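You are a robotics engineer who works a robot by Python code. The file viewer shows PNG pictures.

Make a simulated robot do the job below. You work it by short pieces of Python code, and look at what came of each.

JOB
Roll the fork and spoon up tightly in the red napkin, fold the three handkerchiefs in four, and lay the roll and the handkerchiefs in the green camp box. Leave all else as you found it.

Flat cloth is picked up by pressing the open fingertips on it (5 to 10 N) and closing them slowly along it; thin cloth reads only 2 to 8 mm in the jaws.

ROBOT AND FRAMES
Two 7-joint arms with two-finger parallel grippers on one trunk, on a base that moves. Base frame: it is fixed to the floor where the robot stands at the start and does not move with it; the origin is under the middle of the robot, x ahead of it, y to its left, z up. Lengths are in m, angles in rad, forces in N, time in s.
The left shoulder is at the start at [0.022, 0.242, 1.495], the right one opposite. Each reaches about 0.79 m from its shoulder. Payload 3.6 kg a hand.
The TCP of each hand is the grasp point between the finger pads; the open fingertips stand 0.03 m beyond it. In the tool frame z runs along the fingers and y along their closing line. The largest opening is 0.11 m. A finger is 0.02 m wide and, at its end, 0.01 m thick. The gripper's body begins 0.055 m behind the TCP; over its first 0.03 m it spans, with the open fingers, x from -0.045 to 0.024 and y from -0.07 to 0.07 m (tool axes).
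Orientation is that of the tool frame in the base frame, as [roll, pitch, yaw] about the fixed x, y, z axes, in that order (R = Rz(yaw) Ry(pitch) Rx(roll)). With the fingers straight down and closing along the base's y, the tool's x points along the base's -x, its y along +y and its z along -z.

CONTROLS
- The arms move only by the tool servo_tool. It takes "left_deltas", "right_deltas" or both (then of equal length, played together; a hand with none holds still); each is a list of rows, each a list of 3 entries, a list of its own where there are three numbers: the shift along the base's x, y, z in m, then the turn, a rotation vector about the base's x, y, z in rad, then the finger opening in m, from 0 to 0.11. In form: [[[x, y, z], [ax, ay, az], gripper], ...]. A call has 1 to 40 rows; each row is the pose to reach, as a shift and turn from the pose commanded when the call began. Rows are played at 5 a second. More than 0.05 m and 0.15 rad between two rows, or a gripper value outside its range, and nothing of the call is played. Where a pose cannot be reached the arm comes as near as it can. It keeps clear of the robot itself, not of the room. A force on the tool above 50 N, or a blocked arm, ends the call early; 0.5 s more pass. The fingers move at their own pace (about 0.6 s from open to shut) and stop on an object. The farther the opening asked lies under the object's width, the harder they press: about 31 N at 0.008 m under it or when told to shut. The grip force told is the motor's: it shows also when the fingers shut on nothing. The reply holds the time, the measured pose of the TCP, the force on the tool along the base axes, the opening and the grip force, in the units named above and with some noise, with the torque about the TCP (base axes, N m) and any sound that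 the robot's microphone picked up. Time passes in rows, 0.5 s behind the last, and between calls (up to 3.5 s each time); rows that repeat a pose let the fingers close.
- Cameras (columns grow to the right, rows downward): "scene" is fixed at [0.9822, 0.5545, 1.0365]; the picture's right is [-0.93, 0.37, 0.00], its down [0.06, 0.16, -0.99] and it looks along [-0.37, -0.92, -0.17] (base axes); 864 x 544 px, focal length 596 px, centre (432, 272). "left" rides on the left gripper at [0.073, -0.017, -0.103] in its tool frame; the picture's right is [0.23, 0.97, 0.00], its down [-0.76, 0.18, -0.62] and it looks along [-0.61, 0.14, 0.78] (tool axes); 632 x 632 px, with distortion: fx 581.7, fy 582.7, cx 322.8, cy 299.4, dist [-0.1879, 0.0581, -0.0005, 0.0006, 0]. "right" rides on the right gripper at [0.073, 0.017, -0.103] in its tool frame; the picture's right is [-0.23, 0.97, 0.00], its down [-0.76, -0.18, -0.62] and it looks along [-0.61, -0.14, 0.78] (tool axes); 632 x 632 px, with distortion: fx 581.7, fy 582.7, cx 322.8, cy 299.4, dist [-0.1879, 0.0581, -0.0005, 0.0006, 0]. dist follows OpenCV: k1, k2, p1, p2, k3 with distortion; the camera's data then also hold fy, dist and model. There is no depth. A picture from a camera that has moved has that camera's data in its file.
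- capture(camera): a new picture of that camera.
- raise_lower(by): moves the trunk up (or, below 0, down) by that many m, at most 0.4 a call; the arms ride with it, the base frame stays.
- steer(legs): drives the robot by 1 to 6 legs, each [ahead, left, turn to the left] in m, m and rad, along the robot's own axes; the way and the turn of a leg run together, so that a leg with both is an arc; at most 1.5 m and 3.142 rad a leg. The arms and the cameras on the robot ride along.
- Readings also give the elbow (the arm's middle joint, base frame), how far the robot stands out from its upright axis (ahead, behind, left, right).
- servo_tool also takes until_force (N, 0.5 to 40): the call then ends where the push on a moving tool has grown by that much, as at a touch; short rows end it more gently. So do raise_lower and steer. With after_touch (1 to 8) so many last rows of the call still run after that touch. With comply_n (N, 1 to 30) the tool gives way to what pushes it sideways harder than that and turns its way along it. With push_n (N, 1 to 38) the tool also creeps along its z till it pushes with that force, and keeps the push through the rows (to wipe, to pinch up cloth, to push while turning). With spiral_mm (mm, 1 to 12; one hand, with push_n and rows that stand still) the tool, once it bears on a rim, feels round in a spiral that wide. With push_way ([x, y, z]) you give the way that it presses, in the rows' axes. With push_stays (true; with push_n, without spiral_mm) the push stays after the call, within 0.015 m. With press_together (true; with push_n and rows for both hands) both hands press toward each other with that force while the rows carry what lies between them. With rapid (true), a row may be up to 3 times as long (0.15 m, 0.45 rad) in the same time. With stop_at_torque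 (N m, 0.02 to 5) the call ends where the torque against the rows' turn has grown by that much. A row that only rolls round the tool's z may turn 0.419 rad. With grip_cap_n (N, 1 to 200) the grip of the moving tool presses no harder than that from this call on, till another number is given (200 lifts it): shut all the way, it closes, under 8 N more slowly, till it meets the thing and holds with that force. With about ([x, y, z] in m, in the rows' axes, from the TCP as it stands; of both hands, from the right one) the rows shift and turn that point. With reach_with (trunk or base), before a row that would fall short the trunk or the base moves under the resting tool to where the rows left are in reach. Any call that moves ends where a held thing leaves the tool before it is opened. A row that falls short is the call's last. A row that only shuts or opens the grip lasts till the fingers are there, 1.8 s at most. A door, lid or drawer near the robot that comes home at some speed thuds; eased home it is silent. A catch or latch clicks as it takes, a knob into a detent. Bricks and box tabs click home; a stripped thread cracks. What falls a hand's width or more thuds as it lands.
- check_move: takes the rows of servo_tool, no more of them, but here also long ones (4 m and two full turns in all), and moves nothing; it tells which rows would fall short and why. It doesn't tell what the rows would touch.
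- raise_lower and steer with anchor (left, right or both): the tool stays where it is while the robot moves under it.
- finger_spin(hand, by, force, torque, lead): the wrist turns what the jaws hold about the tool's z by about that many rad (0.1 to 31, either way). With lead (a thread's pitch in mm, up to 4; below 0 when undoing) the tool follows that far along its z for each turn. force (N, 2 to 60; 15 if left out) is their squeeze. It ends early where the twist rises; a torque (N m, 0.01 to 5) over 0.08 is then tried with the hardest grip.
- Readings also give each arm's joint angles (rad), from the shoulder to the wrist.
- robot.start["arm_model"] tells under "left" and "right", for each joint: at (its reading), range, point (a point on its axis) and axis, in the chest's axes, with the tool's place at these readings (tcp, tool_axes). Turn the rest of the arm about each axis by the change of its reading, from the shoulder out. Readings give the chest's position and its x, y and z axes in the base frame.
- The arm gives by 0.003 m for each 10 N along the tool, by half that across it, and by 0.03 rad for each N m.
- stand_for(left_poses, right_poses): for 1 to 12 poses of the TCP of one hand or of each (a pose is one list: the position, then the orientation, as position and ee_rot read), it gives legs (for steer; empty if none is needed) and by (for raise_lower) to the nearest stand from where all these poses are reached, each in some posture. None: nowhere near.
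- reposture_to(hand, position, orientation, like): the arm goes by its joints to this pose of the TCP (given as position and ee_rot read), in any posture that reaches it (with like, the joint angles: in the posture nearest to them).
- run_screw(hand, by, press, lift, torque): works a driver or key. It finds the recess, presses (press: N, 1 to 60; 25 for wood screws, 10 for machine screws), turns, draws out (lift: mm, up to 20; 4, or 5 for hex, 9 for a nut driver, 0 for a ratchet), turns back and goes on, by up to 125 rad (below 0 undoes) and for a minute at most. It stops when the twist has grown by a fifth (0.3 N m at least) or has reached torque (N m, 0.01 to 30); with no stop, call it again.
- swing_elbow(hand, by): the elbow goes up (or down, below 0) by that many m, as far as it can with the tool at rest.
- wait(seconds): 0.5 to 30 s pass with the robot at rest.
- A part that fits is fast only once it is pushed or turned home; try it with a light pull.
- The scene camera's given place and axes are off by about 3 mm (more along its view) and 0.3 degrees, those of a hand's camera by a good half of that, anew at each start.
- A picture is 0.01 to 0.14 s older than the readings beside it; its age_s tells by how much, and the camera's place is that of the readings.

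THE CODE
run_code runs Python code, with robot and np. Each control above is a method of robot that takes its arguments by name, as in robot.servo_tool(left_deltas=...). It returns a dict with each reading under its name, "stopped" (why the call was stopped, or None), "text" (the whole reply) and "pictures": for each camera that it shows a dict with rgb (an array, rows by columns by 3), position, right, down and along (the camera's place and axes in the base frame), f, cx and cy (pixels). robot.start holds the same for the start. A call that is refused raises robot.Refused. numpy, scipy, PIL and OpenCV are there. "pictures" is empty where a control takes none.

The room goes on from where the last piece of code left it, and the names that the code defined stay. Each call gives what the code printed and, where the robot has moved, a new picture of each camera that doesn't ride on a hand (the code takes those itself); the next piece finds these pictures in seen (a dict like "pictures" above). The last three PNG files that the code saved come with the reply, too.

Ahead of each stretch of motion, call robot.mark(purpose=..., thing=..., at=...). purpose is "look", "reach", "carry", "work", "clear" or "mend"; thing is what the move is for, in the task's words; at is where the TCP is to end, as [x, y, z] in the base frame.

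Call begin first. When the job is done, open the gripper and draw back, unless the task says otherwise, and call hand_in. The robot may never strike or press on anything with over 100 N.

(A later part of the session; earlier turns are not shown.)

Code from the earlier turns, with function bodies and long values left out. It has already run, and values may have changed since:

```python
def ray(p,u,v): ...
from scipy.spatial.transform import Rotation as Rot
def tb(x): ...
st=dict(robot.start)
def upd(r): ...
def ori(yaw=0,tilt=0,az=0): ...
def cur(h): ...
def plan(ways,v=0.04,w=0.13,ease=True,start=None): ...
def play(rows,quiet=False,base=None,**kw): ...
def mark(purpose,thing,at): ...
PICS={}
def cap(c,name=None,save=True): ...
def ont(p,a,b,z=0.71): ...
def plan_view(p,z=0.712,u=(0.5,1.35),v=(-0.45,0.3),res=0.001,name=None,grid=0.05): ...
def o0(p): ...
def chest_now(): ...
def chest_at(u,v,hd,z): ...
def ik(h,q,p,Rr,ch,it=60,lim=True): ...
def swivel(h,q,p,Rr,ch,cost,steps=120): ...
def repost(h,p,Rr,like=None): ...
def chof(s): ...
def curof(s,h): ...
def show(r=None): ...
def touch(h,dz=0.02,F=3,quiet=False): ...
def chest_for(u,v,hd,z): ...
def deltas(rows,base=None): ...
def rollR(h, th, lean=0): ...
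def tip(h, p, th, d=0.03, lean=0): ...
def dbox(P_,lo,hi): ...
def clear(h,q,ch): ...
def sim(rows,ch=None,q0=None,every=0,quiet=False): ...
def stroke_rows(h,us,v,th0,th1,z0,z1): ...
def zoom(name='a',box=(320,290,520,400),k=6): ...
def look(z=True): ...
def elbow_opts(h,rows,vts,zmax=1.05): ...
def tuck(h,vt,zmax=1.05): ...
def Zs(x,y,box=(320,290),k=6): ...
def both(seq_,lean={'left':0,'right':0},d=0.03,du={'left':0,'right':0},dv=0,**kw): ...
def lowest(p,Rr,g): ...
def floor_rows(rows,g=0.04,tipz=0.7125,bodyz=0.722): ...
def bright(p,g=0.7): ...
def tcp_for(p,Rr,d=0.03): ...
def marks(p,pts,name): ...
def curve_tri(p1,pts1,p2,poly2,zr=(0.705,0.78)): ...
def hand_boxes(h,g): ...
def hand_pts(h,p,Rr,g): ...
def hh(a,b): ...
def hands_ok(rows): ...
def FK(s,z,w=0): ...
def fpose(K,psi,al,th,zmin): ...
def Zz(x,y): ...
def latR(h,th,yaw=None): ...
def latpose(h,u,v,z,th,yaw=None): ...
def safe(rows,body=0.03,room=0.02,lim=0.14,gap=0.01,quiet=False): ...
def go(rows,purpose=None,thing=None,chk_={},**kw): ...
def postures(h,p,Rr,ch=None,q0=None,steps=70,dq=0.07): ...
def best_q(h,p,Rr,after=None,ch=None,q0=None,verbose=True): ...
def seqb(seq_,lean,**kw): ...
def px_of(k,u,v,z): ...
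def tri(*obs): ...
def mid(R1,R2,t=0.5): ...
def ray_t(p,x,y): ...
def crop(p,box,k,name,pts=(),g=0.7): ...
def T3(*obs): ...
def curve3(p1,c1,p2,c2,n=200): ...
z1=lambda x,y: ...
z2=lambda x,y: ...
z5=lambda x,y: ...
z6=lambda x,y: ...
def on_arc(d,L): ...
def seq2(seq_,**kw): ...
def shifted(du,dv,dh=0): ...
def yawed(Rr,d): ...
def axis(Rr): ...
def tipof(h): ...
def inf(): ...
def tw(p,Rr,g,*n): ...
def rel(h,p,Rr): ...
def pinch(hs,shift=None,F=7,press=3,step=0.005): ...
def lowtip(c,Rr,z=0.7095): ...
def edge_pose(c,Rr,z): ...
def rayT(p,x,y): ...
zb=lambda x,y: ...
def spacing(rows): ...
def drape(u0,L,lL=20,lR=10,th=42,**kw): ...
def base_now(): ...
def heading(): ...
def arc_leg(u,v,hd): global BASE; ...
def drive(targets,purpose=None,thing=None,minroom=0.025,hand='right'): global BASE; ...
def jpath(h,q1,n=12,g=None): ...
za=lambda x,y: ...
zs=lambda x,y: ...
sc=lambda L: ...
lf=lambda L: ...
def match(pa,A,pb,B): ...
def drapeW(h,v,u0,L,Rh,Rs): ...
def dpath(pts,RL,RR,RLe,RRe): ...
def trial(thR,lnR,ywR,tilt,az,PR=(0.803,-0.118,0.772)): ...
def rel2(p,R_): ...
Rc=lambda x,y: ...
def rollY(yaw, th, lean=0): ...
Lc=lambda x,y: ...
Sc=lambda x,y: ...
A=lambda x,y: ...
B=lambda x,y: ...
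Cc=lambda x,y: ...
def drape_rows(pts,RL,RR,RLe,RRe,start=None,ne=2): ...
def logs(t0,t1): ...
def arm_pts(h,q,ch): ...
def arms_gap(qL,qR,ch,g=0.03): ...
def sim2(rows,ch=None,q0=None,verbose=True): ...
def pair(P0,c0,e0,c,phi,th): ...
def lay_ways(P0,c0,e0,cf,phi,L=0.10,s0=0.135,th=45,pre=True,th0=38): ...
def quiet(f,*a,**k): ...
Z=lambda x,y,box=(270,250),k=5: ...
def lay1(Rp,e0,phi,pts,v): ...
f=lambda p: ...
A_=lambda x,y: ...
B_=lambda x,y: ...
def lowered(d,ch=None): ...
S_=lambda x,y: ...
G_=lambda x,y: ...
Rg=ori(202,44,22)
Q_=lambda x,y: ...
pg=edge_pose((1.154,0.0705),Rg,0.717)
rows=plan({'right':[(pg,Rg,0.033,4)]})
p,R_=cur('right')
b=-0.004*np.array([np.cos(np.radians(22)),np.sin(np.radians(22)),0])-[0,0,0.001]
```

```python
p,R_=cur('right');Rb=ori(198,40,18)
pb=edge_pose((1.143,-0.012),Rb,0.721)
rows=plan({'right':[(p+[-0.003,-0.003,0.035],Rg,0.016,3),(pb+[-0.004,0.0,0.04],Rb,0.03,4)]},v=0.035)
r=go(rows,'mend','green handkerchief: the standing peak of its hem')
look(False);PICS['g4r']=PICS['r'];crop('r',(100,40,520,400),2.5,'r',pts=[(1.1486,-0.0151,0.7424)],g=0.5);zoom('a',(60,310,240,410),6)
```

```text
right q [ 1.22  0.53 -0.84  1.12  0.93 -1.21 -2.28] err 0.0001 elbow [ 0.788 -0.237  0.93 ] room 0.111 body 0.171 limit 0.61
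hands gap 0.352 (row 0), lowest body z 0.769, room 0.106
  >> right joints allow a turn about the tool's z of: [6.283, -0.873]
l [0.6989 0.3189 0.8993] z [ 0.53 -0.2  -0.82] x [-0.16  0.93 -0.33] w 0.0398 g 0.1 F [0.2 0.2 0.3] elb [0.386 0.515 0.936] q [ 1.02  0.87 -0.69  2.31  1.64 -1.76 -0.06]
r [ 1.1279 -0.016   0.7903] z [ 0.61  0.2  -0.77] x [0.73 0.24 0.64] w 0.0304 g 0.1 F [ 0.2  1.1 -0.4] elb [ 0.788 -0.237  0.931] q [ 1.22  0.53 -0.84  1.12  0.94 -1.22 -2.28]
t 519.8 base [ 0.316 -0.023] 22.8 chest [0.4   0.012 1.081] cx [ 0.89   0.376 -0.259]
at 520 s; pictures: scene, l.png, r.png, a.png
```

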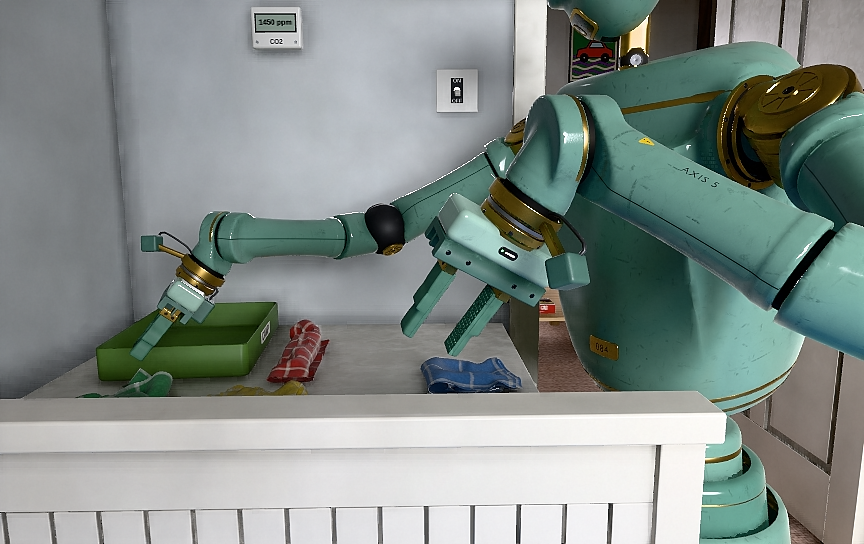

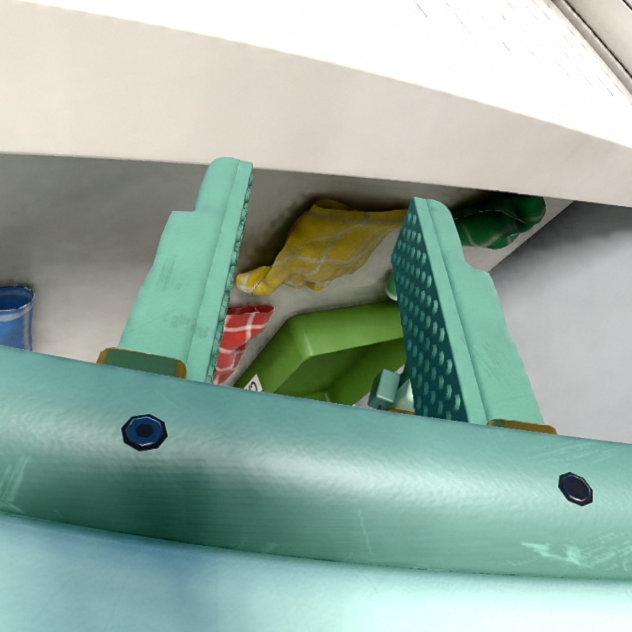

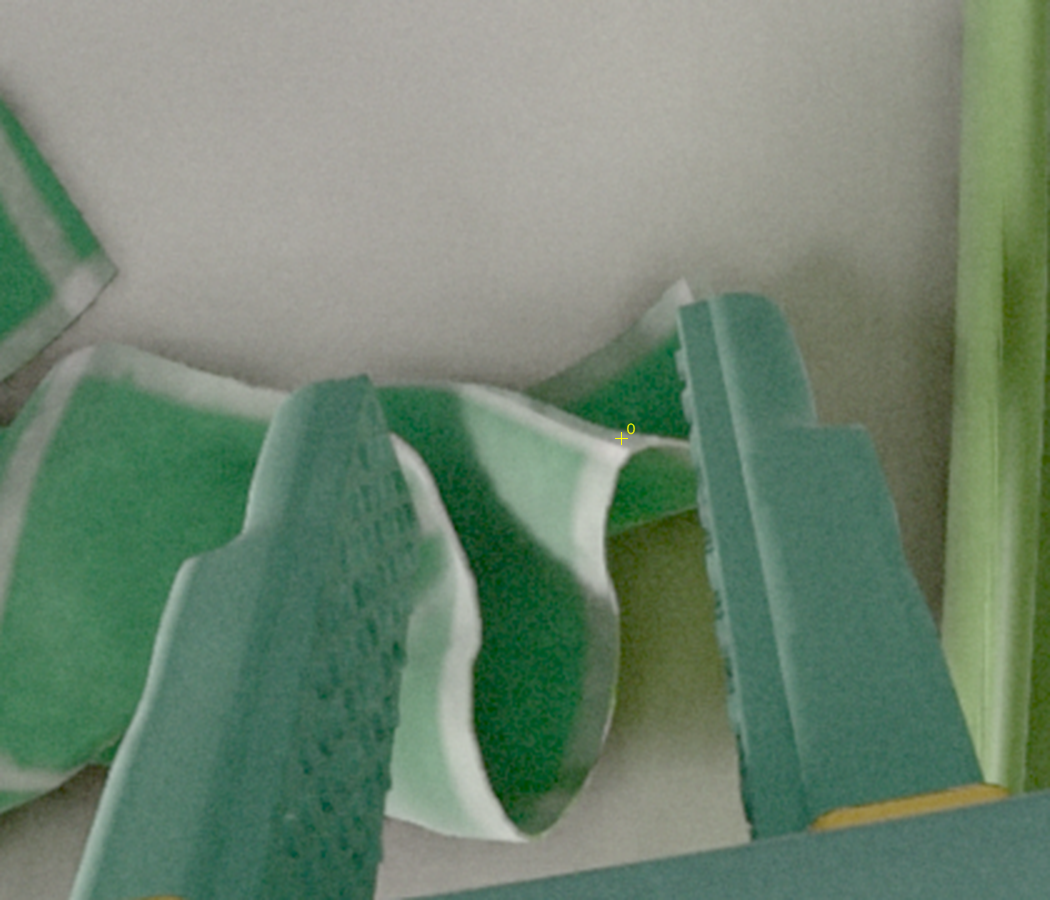

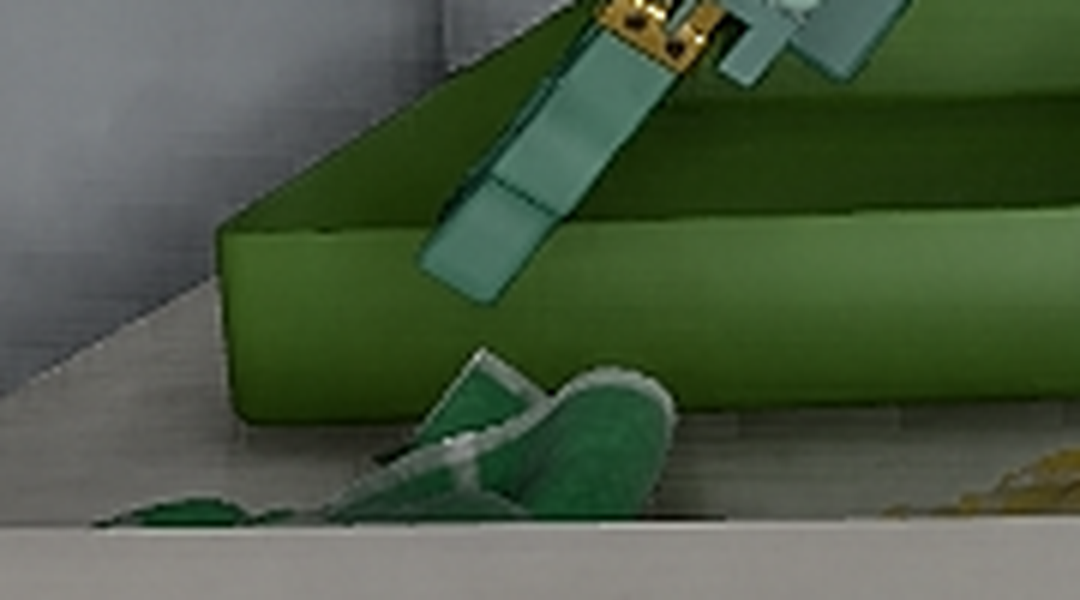

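```python
Rb=ori(190,40,10);pb=edge_pose((1.145,-0.0145),Rb,0.722)
rows=plan({'right':[(pb+[-0.002,0,0.018],Rb,0.024,2),(pb,Rb,0.023,2)]})
Wp=hand_pts('right',pb,Rb,0.023);m=Wp[:,2]<0.766;print('min v of low parts',Wp[m][np.argmin(Wp[m,1])].round(3),'rim',ont(PICS['g4r'],100+985/2.5,40+780/2.5,0.76),ont(PICS['g4r'],100+1000/2.5,40+200/2.5,0.76))
r=go(rows,'reach','green handkerchief: the standing peak of its hem',until_force=3)
if r is not None and not r['stopped']:
    r=play({'right':[(pb,Rb,0.0)]})
    if st['right_width']>0.0009:
        r=go(plan({'right':[(pb+[-0.004,0.012,0.05],Rb,0,3),(pb+[-0.03,0.06,0.15],ori(190,46,14),0,4)]}),'carry','green handkerchief: lift it')
look(False);zoom('a',(60,230,280,410),5)
```

```text
min v of low parts [ 1.065 -0.051  0.766] rim [ 1.1153 -0.0604  0.76  ] [ 1.1768 -0.0544  0.76  ]
right q [ 1.21  0.45 -0.86  0.98  0.79 -1.15 -2.14] err 0.0002 elbow [ 0.784 -0.213  0.921] room 0.120 body 0.189 limit 0.81
hands gap 0.387 (row 1), lowest body z 0.766, room 0.176
  >> right joints allow a turn about the tool's z of: [6.283, -1.047]
l [0.699  0.3188 0.8994] z [ 0.53 -0.2  -0.82] x [-0.16  0.93 -0.33] w 0.0398 g 0.1 F [ 0.5 -0.1  0.3] elb [0.386 0.515 0.936] q [ 1.02  0.87 -0.7   2.31  1.64 -1.76 -0.06]
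r [ 1.1331 -0.0162  0.7508] z [ 0.64  0.1  -0.76] x [0.75 0.13 0.64] w 0.0235 g 0.0 F [-0.1  0.8  0.1] elb [ 0.783 -0.213  0.92 ] q [ 1.2   0.45 -0.87  0.98  0.78 -1.15 -2.12]
t 521.7 base [ 0.316 -0.023] 22.8 chest [0.401 0.012 1.081] cx [ 0.89   0.376 -0.259]
  >> right joints allow a turn about the tool's z of: [6.283, -1.047]
l [0.6989 0.3188 0.8994] z [ 0.53 -0.2  -0.82] x [-0.16  0.93 -0.33] w 0.0398 g 0.1 F [ 0.2 -0.   0.4] elb [0.386 0.515 0.936] q [ 1.02  0.87 -0.7   2.31  1.64 -1.76 -0.06]
r [ 1.1337 -0.0171  0.7516] z [ 0.63  0.11 -0.77] x [0.75 0.14 0.64] w 0.0015 g 30.9 F [ 0.1  0.7 -0.1] elb [ 0.783 -0.214  0.921] q [ 1.21  0.45 -0.87  0.98  0.79 -1.14 -2.14]
t 522.9 base [ 0.316 -0.023] 22.8 chest [0.4   0.012 1.081] cx [ 0.89   0.376 -0.259]
right q [ 1.32  0.45 -0.79  1.33  0.89 -1.56 -1.89] err 0.0000 elbow [ 0.799 -0.208  0.951] room 0.130 body 0.190 limit 0.85
hands gap 0.343 (row 6), lowest body z 0.780, room 0.172
  >> right joints allow a turn about the tool's z of: [5.76, -1.222]
l [0.6991 0.3187 0.8994] z [ 0.53 -0.2  -0.82] x [-0.16  0.93 -0.33] w 0.0398 g 0.0 F [0.1 0.1 0.3] elb [0.386 0.515 0.936] q [ 1.02  0.87 -0.7   2.31  1.64 -1.76 -0.06]
r [1.1043 0.0439 0.9018] z [ 0.7   0.18 -0.69] x [0.69 0.1  0.72] w 0.0015 g 30.9 F [ 0.2  0.7 -0.4] elb [ 0.8   -0.208  0.951] q [ 1.32  0.45 -0.79  1.33  0.89 -1.55 -1.89]
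t 524.8 base [ 0.316 -0.023] 22.8 chest [0.401 0.012 1.081] cx [ 0.89   0.376 -0.259]
at 525 s; pictures: scene, l.png, r.png, a.png
```

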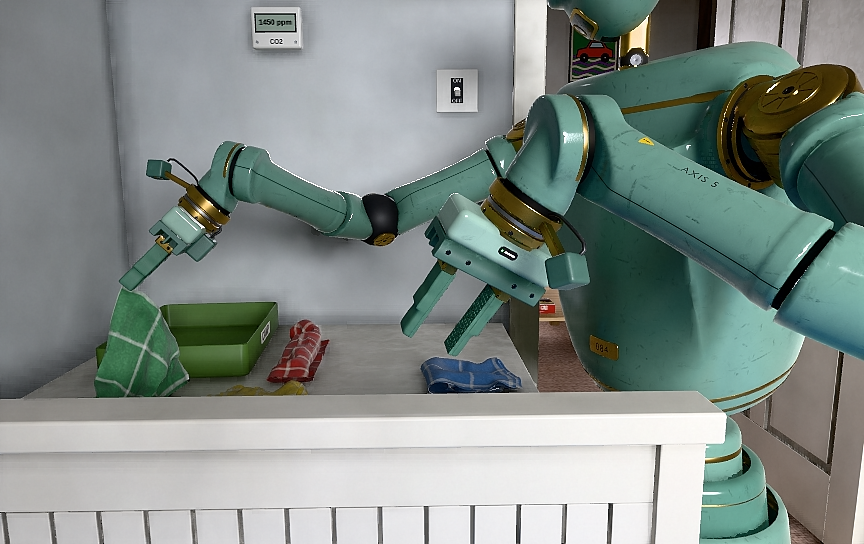

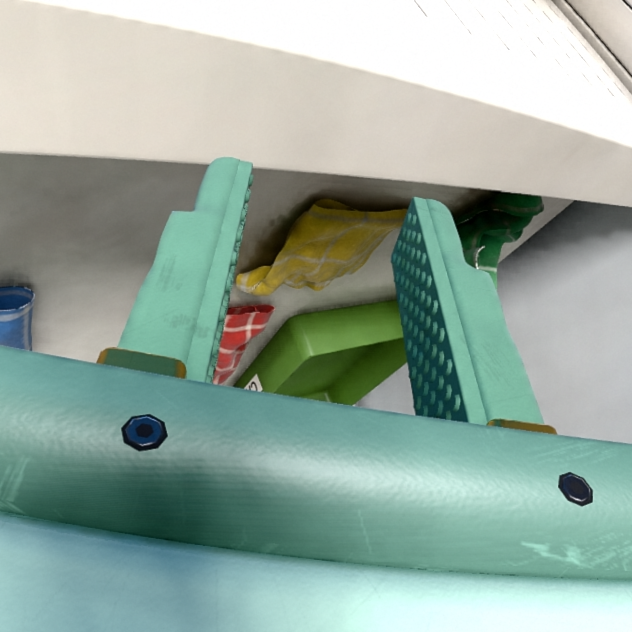

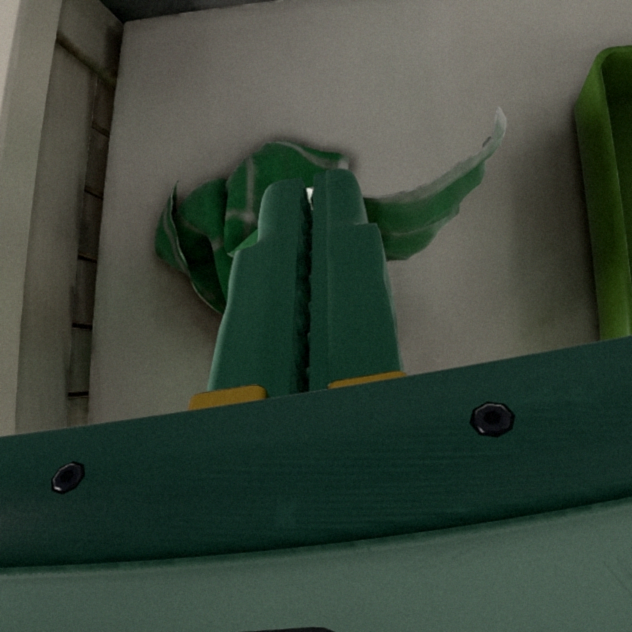

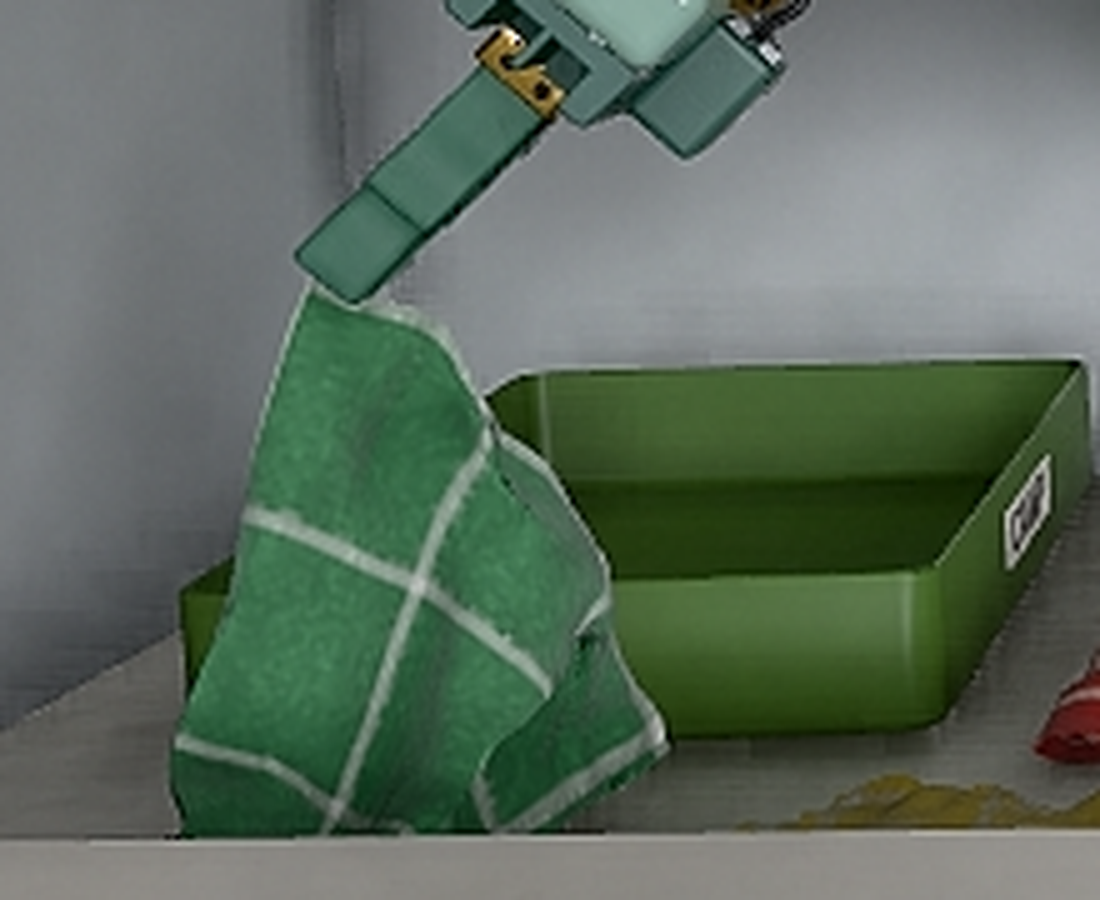

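```python
PICS['g5r']=PICS['r']
o,d=ray(PICS['r'],500,108);o=tb(o);d=tb(d);tp=tipof('right')
for t in (0.16,0.18,0.2,0.22,0.25,0.3): print(t,(o+t*d).round(3),np.linalg.norm(o+t*d-tp).round(3))
rows=plan({'right':[tw((1.10,0.075,0.945),ori(180,50,16),0,4)]})
r=go(rows,'carry','green handkerchief: lift it')
if r is not None and not r['stopped']:
    mark('carry','green handkerchief: lift it',cur('right')[0]+[0,0,0.14])
    r=upd(robot.raise_lower(by=0.14,anchor='left'));show(r)
look(False);zoom('a',(60,100,340,410),3)
```

```text
0.16 [1.151 0.003 0.878] 0.053
0.18 [1.159e+00 1.000e-03 8.600e-01] 0.062
0.2 [ 1.167 -0.     0.842] 0.076
0.22 [ 1.176 -0.002  0.824] 0.092
0.25 [ 1.188 -0.004  0.796] 0.118
0.3 [ 1.208 -0.008  0.751] 0.164
right q [ 1.35  0.4  -0.73  1.47  0.91 -1.73 -1.62] err 0.0000 elbow [ 0.802 -0.192  0.958] room 0.137 body 0.187 limit 0.80
hands gap 0.321 (row 3), lowest body z 0.921, room 0.190
  >> right joints allow a turn about the tool's z of: [5.411, -1.571]
l [0.6988 0.3187 0.8995] z [ 0.53 -0.2  -0.82] x [-0.16  0.93 -0.33] w 0.0398 g 0.0 F [-0.2 -0.2  0.6] elb [0.387 0.515 0.935] q [ 1.02  0.87 -0.7   2.31  1.64 -1.76 -0.06]
r [1.0775 0.0686 0.9646] z [ 0.74  0.21 -0.64] x [ 0.67 -0.09  0.74] w 0.0015 g 31.3 F [ 0.2  0.9 -0.5] elb [ 0.801 -0.191  0.955] q [ 1.34  0.39 -0.7   1.47  0.9  -1.75 -1.63]
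t 526.7 base [ 0.316 -0.023] 22.8 chest [0.401 0.012 1.08 ] cx [ 0.89   0.376 -0.26 ]
l [0.6985 0.3185 0.8986] z [ 0.53 -0.21 -0.82] x [-0.15  0.93 -0.33] w 0.0398 g 0.0 F [ 0.2 -0.2  0.5] elb [0.327 0.456 1.015] q [ 0.62  0.74 -0.75  1.96  1.24 -1.38 -0.49]
r [1.0778 0.0689 1.1045] z [ 0.74  0.21 -0.64] x [ 0.67 -0.1   0.73] w 0.0015 g 31.4 F [ 0.4  0.9 -0.7] elb [ 0.765 -0.185  1.133] q [ 1.34  0.33 -0.82  1.16  0.87 -1.5  -1.75]
t 529.3 base [ 0.316 -0.023] 22.8 chest [ 0.354 -0.007  1.22 ] cx [ 0.915  0.386 -0.12 ]
at 530 s; pictures: scene, l.png, r.png, a.png
```

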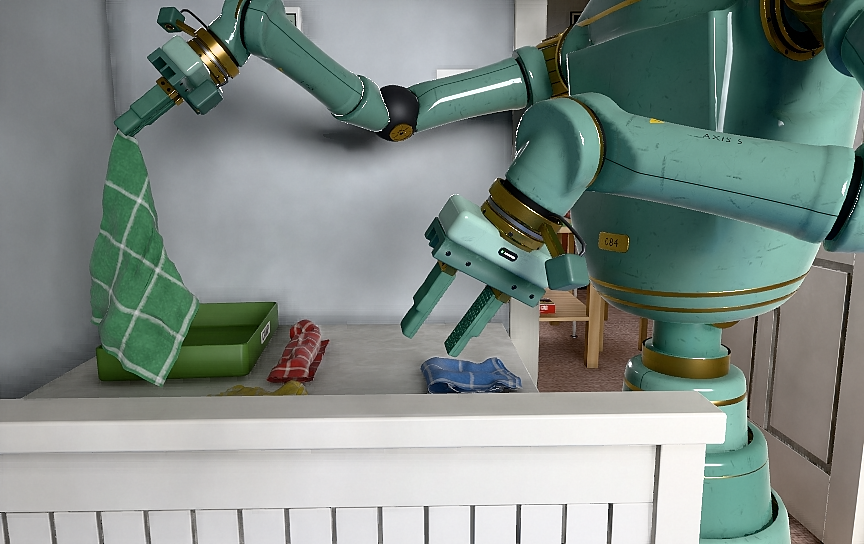

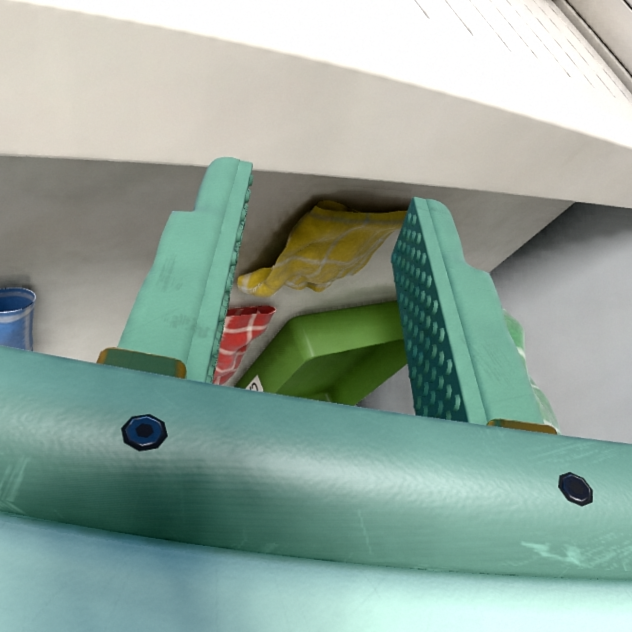

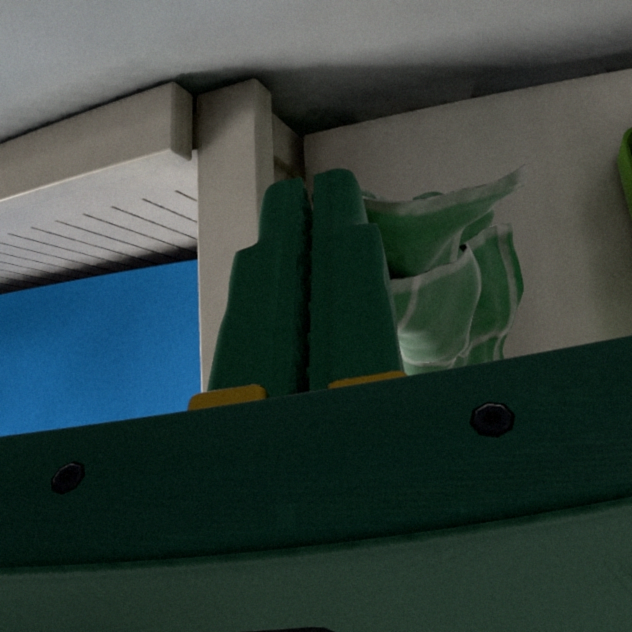

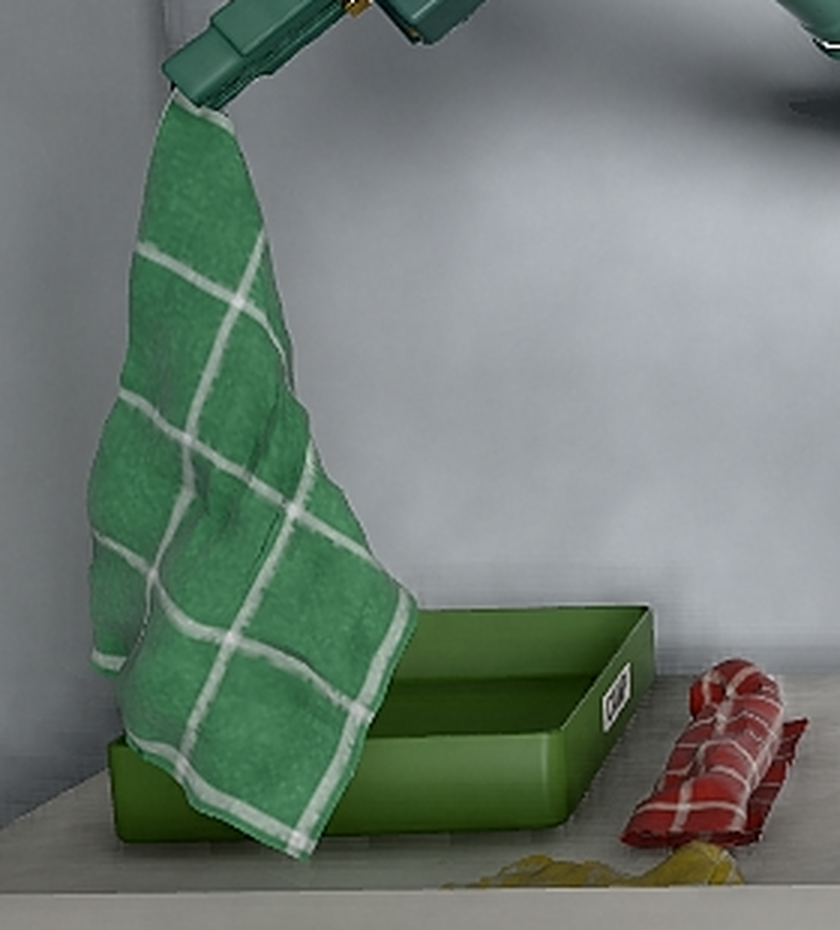

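```python
PICS['g6r']=PICS['r'];PICS['g6s']=PICS['sz']
BASE=base_now();tgt=(0.26,-0.02,5);dh=tgt[2]-heading();Rz=Rot.from_rotvec([0,0,np.radians(dh)])
back=lambda p:Rz.inv().apply(np.array(p)-[tgt[0],tgt[1],0])+[BASE[0],BASE[1],0]
for yaw,th,ln in ((10,48,12),(10,52,20),(25,50,15)):
    Rf=rollY(yaw,th,ln);R1=Rz.inv()*Rf;t1=back((0.84,-0.04,1.10));Rm1=Rz.inv()*rollY(95,50,ln/2)
    rows=plan({'right':[tw((0.98,0.10,1.105),Rm1,0),tw(t1,R1,0)]},w=0.145)
    print(yaw,th,ln,t1.round(3),len(rows['right']));safe(rows);sim2(rows);q=sim(rows,quiet=True)
    chd,_=shifted(tgt[0]-BASE[0],tgt[1]-BASE[1],dh);print('after drive',np.round(clear('right',q['right'],chd),3))
```

```text
10 48 12 [0.874 0.135 1.1  ] 20
right q [ 0.75 -0.38 -0.2   1.98  0.54 -2.26  0.76] err 0.0000 elbow [ 0.597 -0.037  1.003] room 0.118 body 0.041 limit 0.03
NOT SAFE right (np.float64(0.0), np.float64(0.118), np.float64(0.041), np.float64(0.03))
hands gap 0.220 (row 19), lowest body z 1.098, room 0.248
arms gap 0.222 (row 19)
after drive [0.126 0.041]
10 52 20 [0.874 0.135 1.1  ] 20
right q [ 0.71 -0.26 -0.2   2.04  0.71 -2.13  0.72] err 0.0000 elbow [ 0.609 -0.07   0.984] room 0.118 body 0.057 limit 0.14
hands gap 0.228 (row 19), lowest body z 1.086, room 0.248
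arms gap 0.231 (row 19)
after drive [0.126 0.057]
25 50 15 [0.874 0.135 1.1  ] 18
right q [ 0.75 -0.25 -0.26  2.01  0.68 -2.22  0.58] err 0.0000 elbow [ 0.617 -0.067  0.992] room 0.118 body 0.061 limit 0.15
hands gap 0.224 (row 17), lowest body z 1.090, room 0.247
arms gap 0.227 (row 17)
after drive [0.126 0.061]
at 530 s; pictures: none, as the robot has not moved
```

```python
RLv=rollR('left',12,50)
rows=plan({'right':[tw((0.98,0.10,1.105),Rm1,0),tw(t1,R1,0)],'left':[tw((0.75,0.33,0.94),mid(cur('left')[1],Rz.inv()*RLv),0.036),tw(back((0.81,0.16,0.99)),Rz.inv()*RLv,0.032)]},w=0.145)
sim2(rows)
r=go(rows,'carry','green handkerchief: to the free strip')
if r is not None and not r['stopped']: r=drive([tgt],'carry','green handkerchief: to the free strip')
look();zoom('a',(220,90,480,410),3)
```

```text
arms gap 0.233 (row 17)
right q [ 0.75 -0.25 -0.26  2.01  0.68 -2.22  0.58] err 0.0000 elbow [ 0.617 -0.067  0.992] room 0.118 body 0.061 limit 0.15
left q [ 1.01  0.59 -0.69  1.38  2.17 -1.64 -0.8 ] err 0.0000 elbow [0.423 0.456 1.066] room 0.216 body 0.201 limit 0.57
hands gap 0.203 (row 17), lowest body z 0.909, room 0.075
  >> left joints allow a turn about the tool's z of: [2.443, -4.363]
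  >> right joints allow a turn about the tool's z of: [0.349, -4.363]
l [0.7746 0.3372 1.0102] z [ 0.36 -0.69 -0.63] x [-0.05  0.66 -0.75] w 0.0338 g 0.1 F [ 0.  -0.1  0.4] elb [0.423 0.457 1.068] q [ 1.02  0.59 -0.69  1.38  2.17 -1.63 -0.8 ]
r [0.8555 0.1209 1.1188] z [ 0.62  0.47 -0.63] x [-0.35 -0.55 -0.76] w 0.0015 g 31.2 F [ 0.   0.8 -0.3] elb [ 0.631 -0.081  0.993] q [ 0.77 -0.19 -0.3   2.01  0.76 -2.25  0.66]
t 534.1 base [ 0.316 -0.023] 22.8 chest [ 0.354 -0.007  1.22 ] cx [ 0.915  0.386 -0.12 ]
legs [[-0.054, 0.016, -0.311]] arm room {'left': 0.228, 'right': 0.105} hand room 0.185 tips {'left': array([0.811, 0.16 , 0.991]), 'right': array([ 0.84, -0.04,  1.1 ])}
l [0.8061 0.1823 1.0102] z [ 0.14 -0.77 -0.63] x [ 0.16  0.64 -0.75] w 0.0338 g 0.1 F [ 0.1 -0.2  0.3] elb [0.507 0.404 1.068] q [ 1.02  0.6  -0.69  1.38  2.17 -1.63 -0.79]
r [ 0.8176 -0.0482  1.1188] z [ 0.73  0.26 -0.63] x [-0.5  -0.42 -0.76] w 0.0015 g 30.6 F [ 0.2  1.  -0.5] elb [ 0.543 -0.172  0.993] q [ 0.78 -0.19 -0.3   2.01  0.76 -2.25  0.66]
t 535.6 base [ 0.258 -0.02 ] 5.0 chest [ 0.301 -0.017  1.22 ] cx [ 0.989  0.087 -0.12 ]
at 537 s; pictures: scene, l.png, r.png, a.png
```

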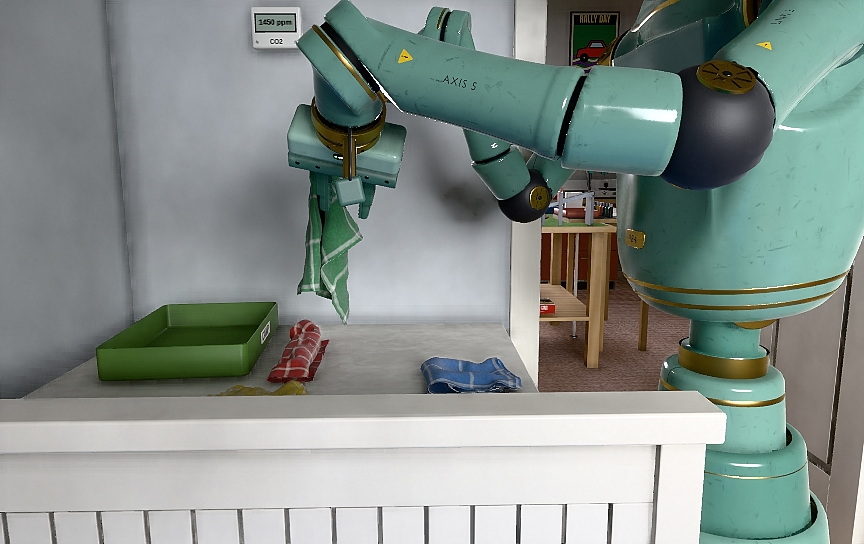

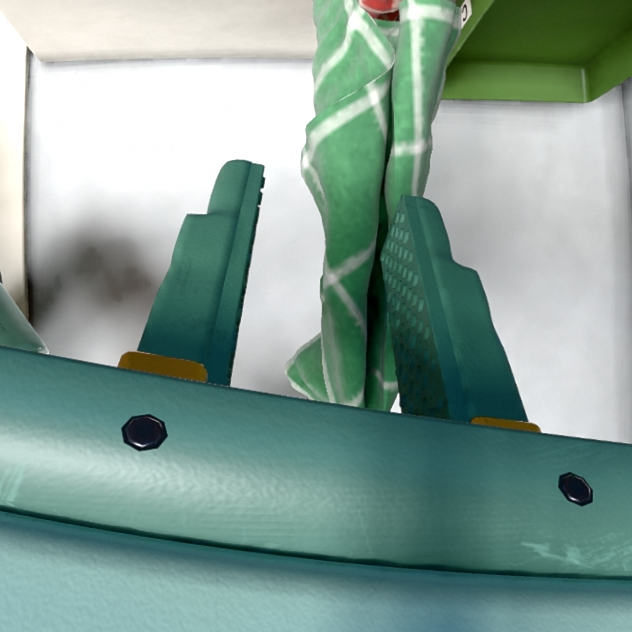

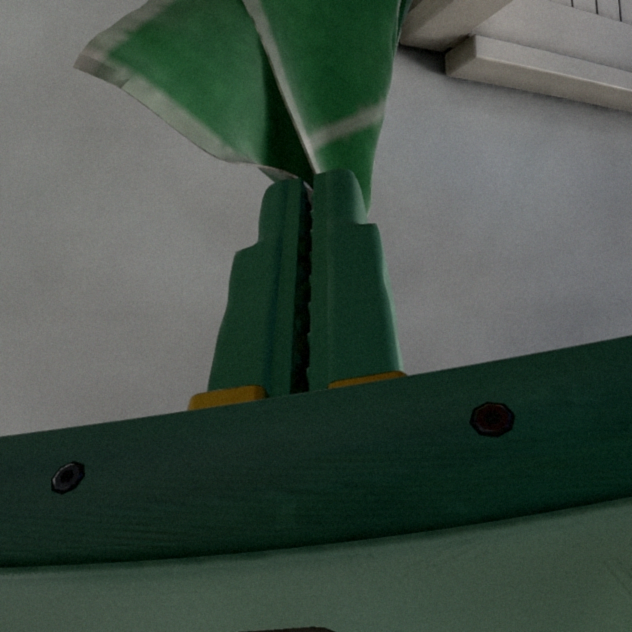

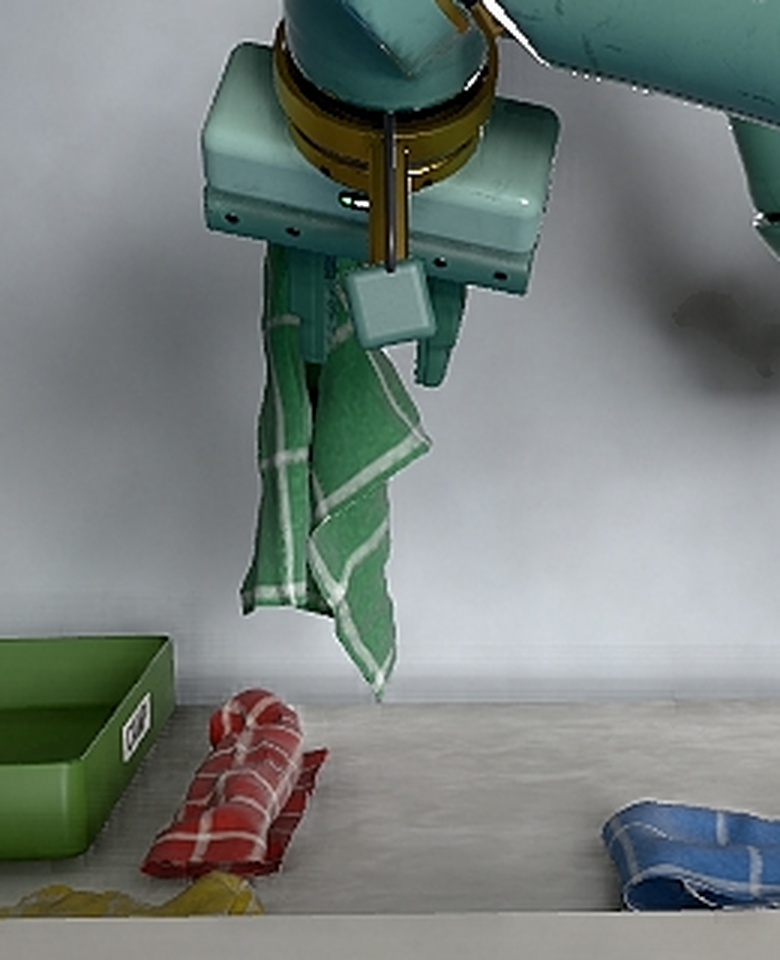

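```python
PICS['g7l']=PICS['l'];PICS['g7r']=PICS['r'];PICS['g7s']=PICS['sz']
crop('l',(250,0,490,420),3,'b',g=0.9);zoom('a',(290,190,380,330),8)
print('C',T3(('l',287,370),('r',75,68)))
print('A',T3(('l',303,162),('sz',220+430/3-.5,90+445/3-.5)))
```

```text
C (array([ 0.8235, -0.1036,  1.0694]), [0.0061, 0.0061])
A (array([0.8061, 0.0903, 0.956 ]), [0.01, 0.01])
at 540 s; pictures: b.png, a.png
```

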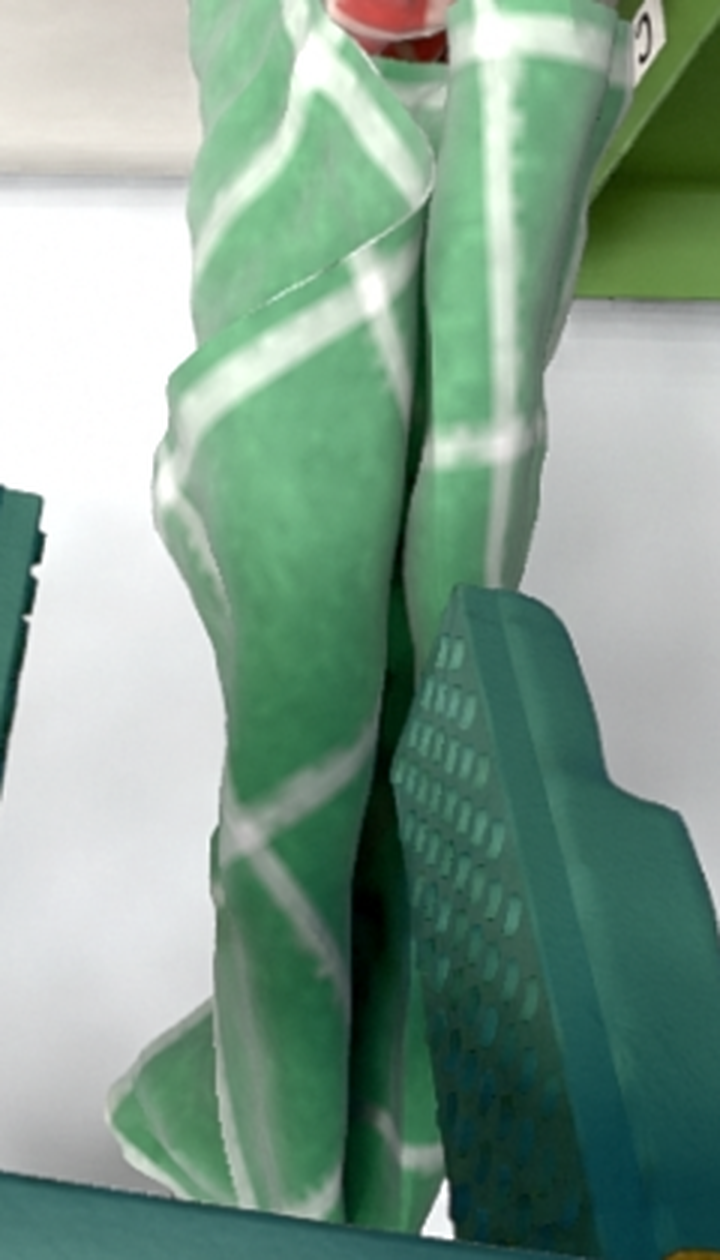

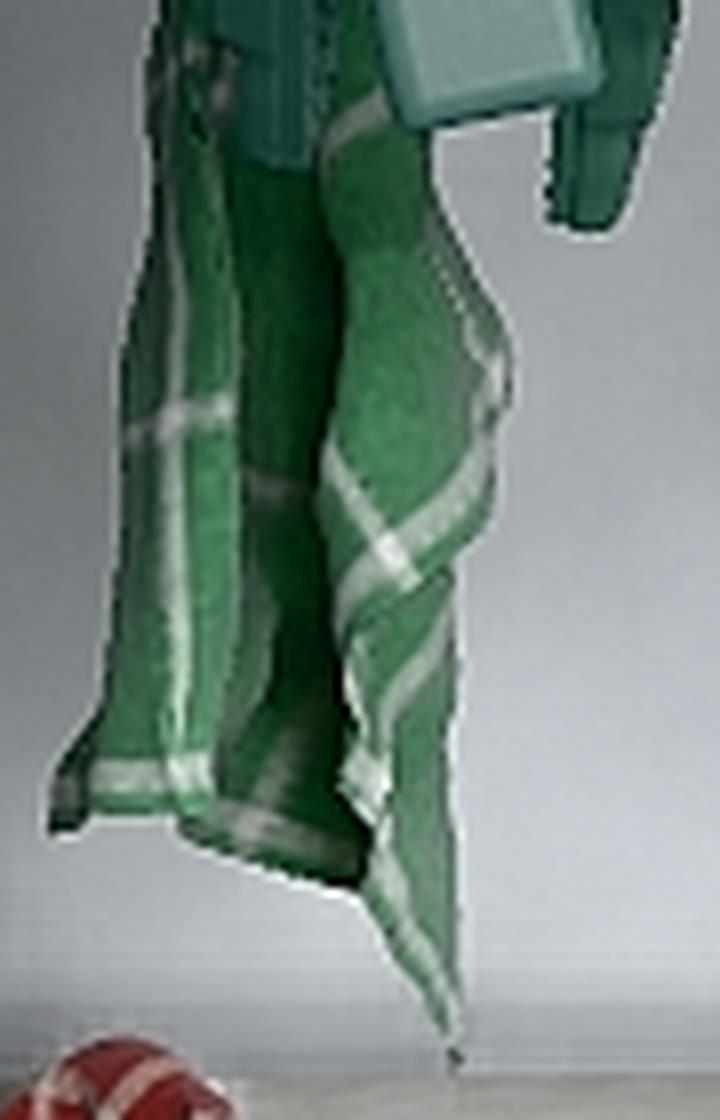

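```python
look(False);zoom('a',(285,170,385,335),6)
PICS['g7l']=PICS['l'];PICS['g7r']=PICS['r'];PICS['g7s']=PICS['sz']
crop('l',(230,0,490,420),2.5,'b',g=0.9);crop('r',(0,0,500,330),2,'c',g=0.55);
```

```text
at 542 s; pictures: a.png, b.png, c.png
```

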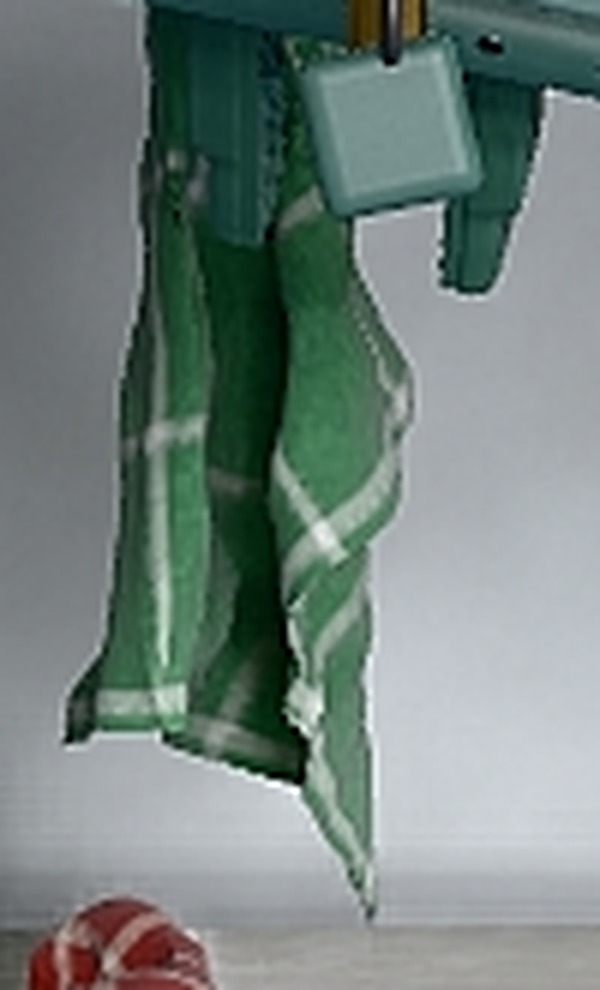

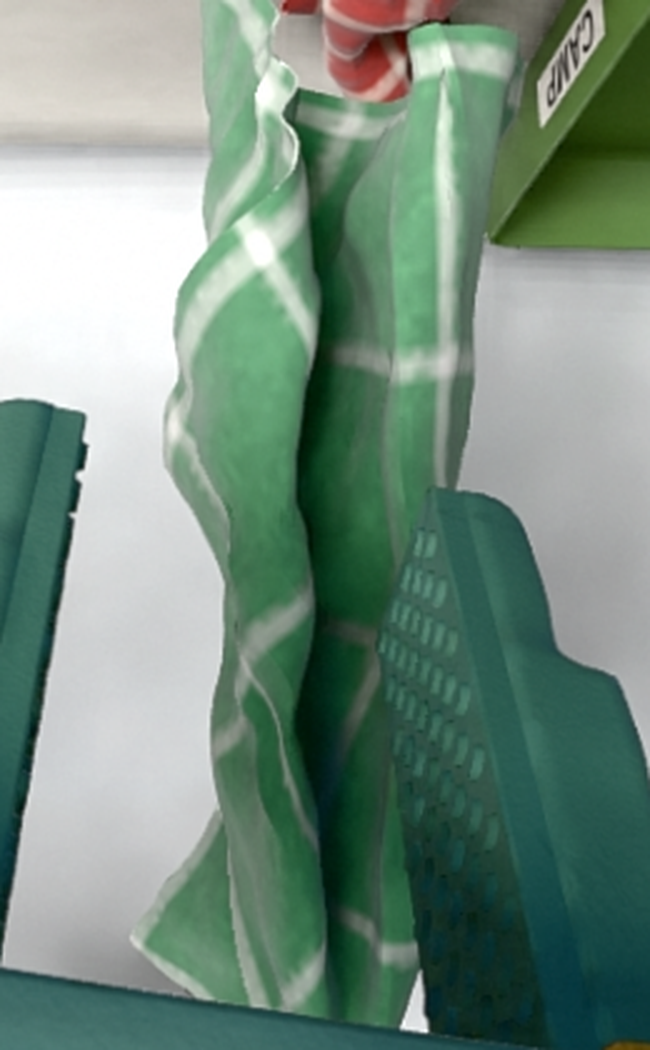

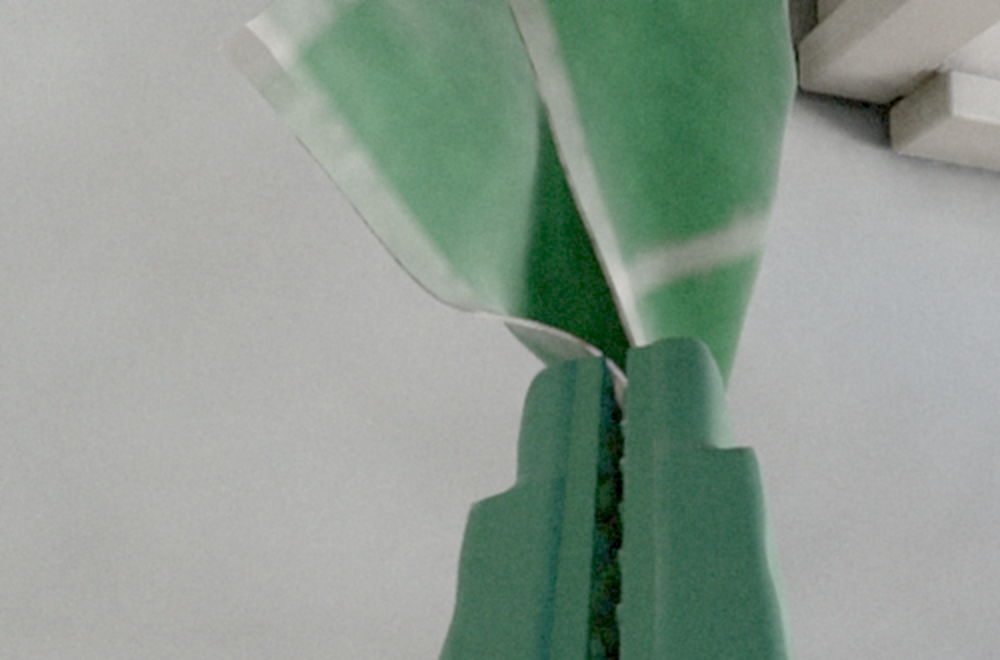

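```python
L_=lambda x,y:('g7l',230+x/2.5-0.5,y/2.5-0.5);S_=lambda x,y:('g7s',285+x/6-0.5,170+y/6-0.5);R_=lambda x,y:('g7r',x/2-0.5,y/2-0.5)
print('C',T3(L_(132,940),R_(220,45)))
print('A',T3(L_(170,440),S_(407,400)),T3(L_(168,455),S_(412,385)))
print('cross',T3(L_(257,245),S_(328,538)))
print('hem at stripe',T3(L_(243,220),S_(343,560)))
print('hem mid',T3(L_(180,295),S_(398,505)))
print('stripe top',T3(L_(310,350),S_(277,457)))
print('stripe2',T3(L_(305,600),S_(280,225)))
print('lower',T3(L_(270,95),S_(305,700)))
print('D side',T3(L_(412,30),S_(185,730)),T3(L_(515,30),S_(95,730)),T3(L_(520,95),S_(68,742)))
print(tipof('right'))
```

```text
C (array([ 0.8175, -0.0963,  1.067 ]), [0.0007, 0.0007])
A (array([ 0.8243, -0.0238,  0.9409]), [0.0019, 0.0019]) (array([ 0.8291, -0.0793,  0.9358]), [0.0013, 0.0013])
cross (array([ 0.8424, -0.0037,  0.9055]), [0.0025, 0.0025])
hem at stripe (array([0.836 , 0.0182, 0.9052]), [0.0004, 0.0004])
hem mid (array([0.8221, 0.0182, 0.9201]), [0.0017, 0.0017])
stripe top (array([ 0.8583, -0.0292,  0.922 ]), [0.0024, 0.0024])
stripe2 (array([0.8493, 0.0055, 0.9838]), [0.0008, 0.0008])
lower (array([0.8461, 0.0061, 0.8703]), [0.0018, 0.0018])
D side (array([0.8731, 0.0237, 0.8645]), [0.0014, 0.0014]) (array([0.8897, 0.0441, 0.871 ]), [0.0021, 0.0021]) (array([ 0.9066, -0.0018,  0.8607]), [0.0033, 0.0033])
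[ 0.8395867  -0.04042146  1.09998294]
at 542 s; pictures: none, as the robot has not moved
```

```python
Rn=rollY(-62,50,8);RLa=ori(-32,56,-32)
print(RLa.as_matrix().round(2))
rows=plan({'right':[tw((0.845,-0.04,1.10),Rn,0)],'left':[tw((0.745,0.065,0.965),RLa,0.03)]},w=0.14)
sim2(rows);r=go(rows,'reach','green handkerchief: a hanging corner')
```

```text
[[-0.47  0.53  0.7 ]
 [ 0.3   0.85 -0.44]
 [-0.83 -0.   -0.56]]
arms gap 0.103 (row 10)
right q [ 0.74 -0.4  -0.23  1.95  0.39 -2.18  1.96] err 0.0002 elbow [ 0.518 -0.111  1.002] room 0.127 body 0.033 limit 0.00
left q [ 0.53  0.47 -0.73  2.2   0.77 -1.39  0.76] err 0.0000 elbow [0.422 0.362 0.963] room 0.115 body 0.160 limit 0.31
NOT SAFE right (np.float64(0.0002), np.float64(0.127), np.float64(0.033), np.float64(0.0))
hands gap 0.099 (row 10), lowest body z 0.948, room 0.165
at 542 s; pictures: none, as the robot has not moved
```

```python
for ln in (8,15,20):
    Rn=rollY(-62,50,ln)
    rows=plan({'right':[tw((0.845,-0.04,1.10),Rn,0)],'left':[tw((0.745,0.065,0.965),RLa,0.03)]},w=0.14);print(ln);sim({'right':rows['right']});sim2(rows)
Rn=rollY(-62,50,10);pn=tcp_for((0.845,-0.04,1.10),Rn);qq=best_q('right',pn,Rn);jpath('right',qq)
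```

```text
8
right q [ 0.74 -0.4  -0.23  1.95  0.39 -2.18  1.96] err 0.0002 elbow [ 0.518 -0.111  1.002] room 0.127 body 0.033 limit 0.00
arms gap 0.103 (row 10)
15
right q [ 0.73 -0.4  -0.15  1.99  0.52 -2.16  1.89] err 0.0002 elbow [ 0.517 -0.114  1.   ] room 0.127 body 0.035 limit 0.00
arms gap 0.112 (row 10)
20
right q [ 0.72 -0.4  -0.09  2.    0.62 -2.16  1.84] err 0.0002 elbow [ 0.517 -0.115  0.999] room 0.127 body 0.036 limit 0.00
arms gap 0.117 (row 10)
best (array([ 0.83, -0.12, -0.4 ,  1.97,  0.75, -2.28,  2.33]), array([ 0.557, -0.188,  1.001]), array([0.118, 0.088, 0.283, 0.   ]))
joint path room/body [0.118 0.075] tips [(0.84, -0.04, 1.1), (0.842, -0.039, 1.1), (0.843, -0.039, 1.1), (0.844, -0.04, 1.1)]
hands gap 0.185 (row 10), lowest body z 1.093, room 0.265
at 542 s; pictures: none, as the robot has not moved
```

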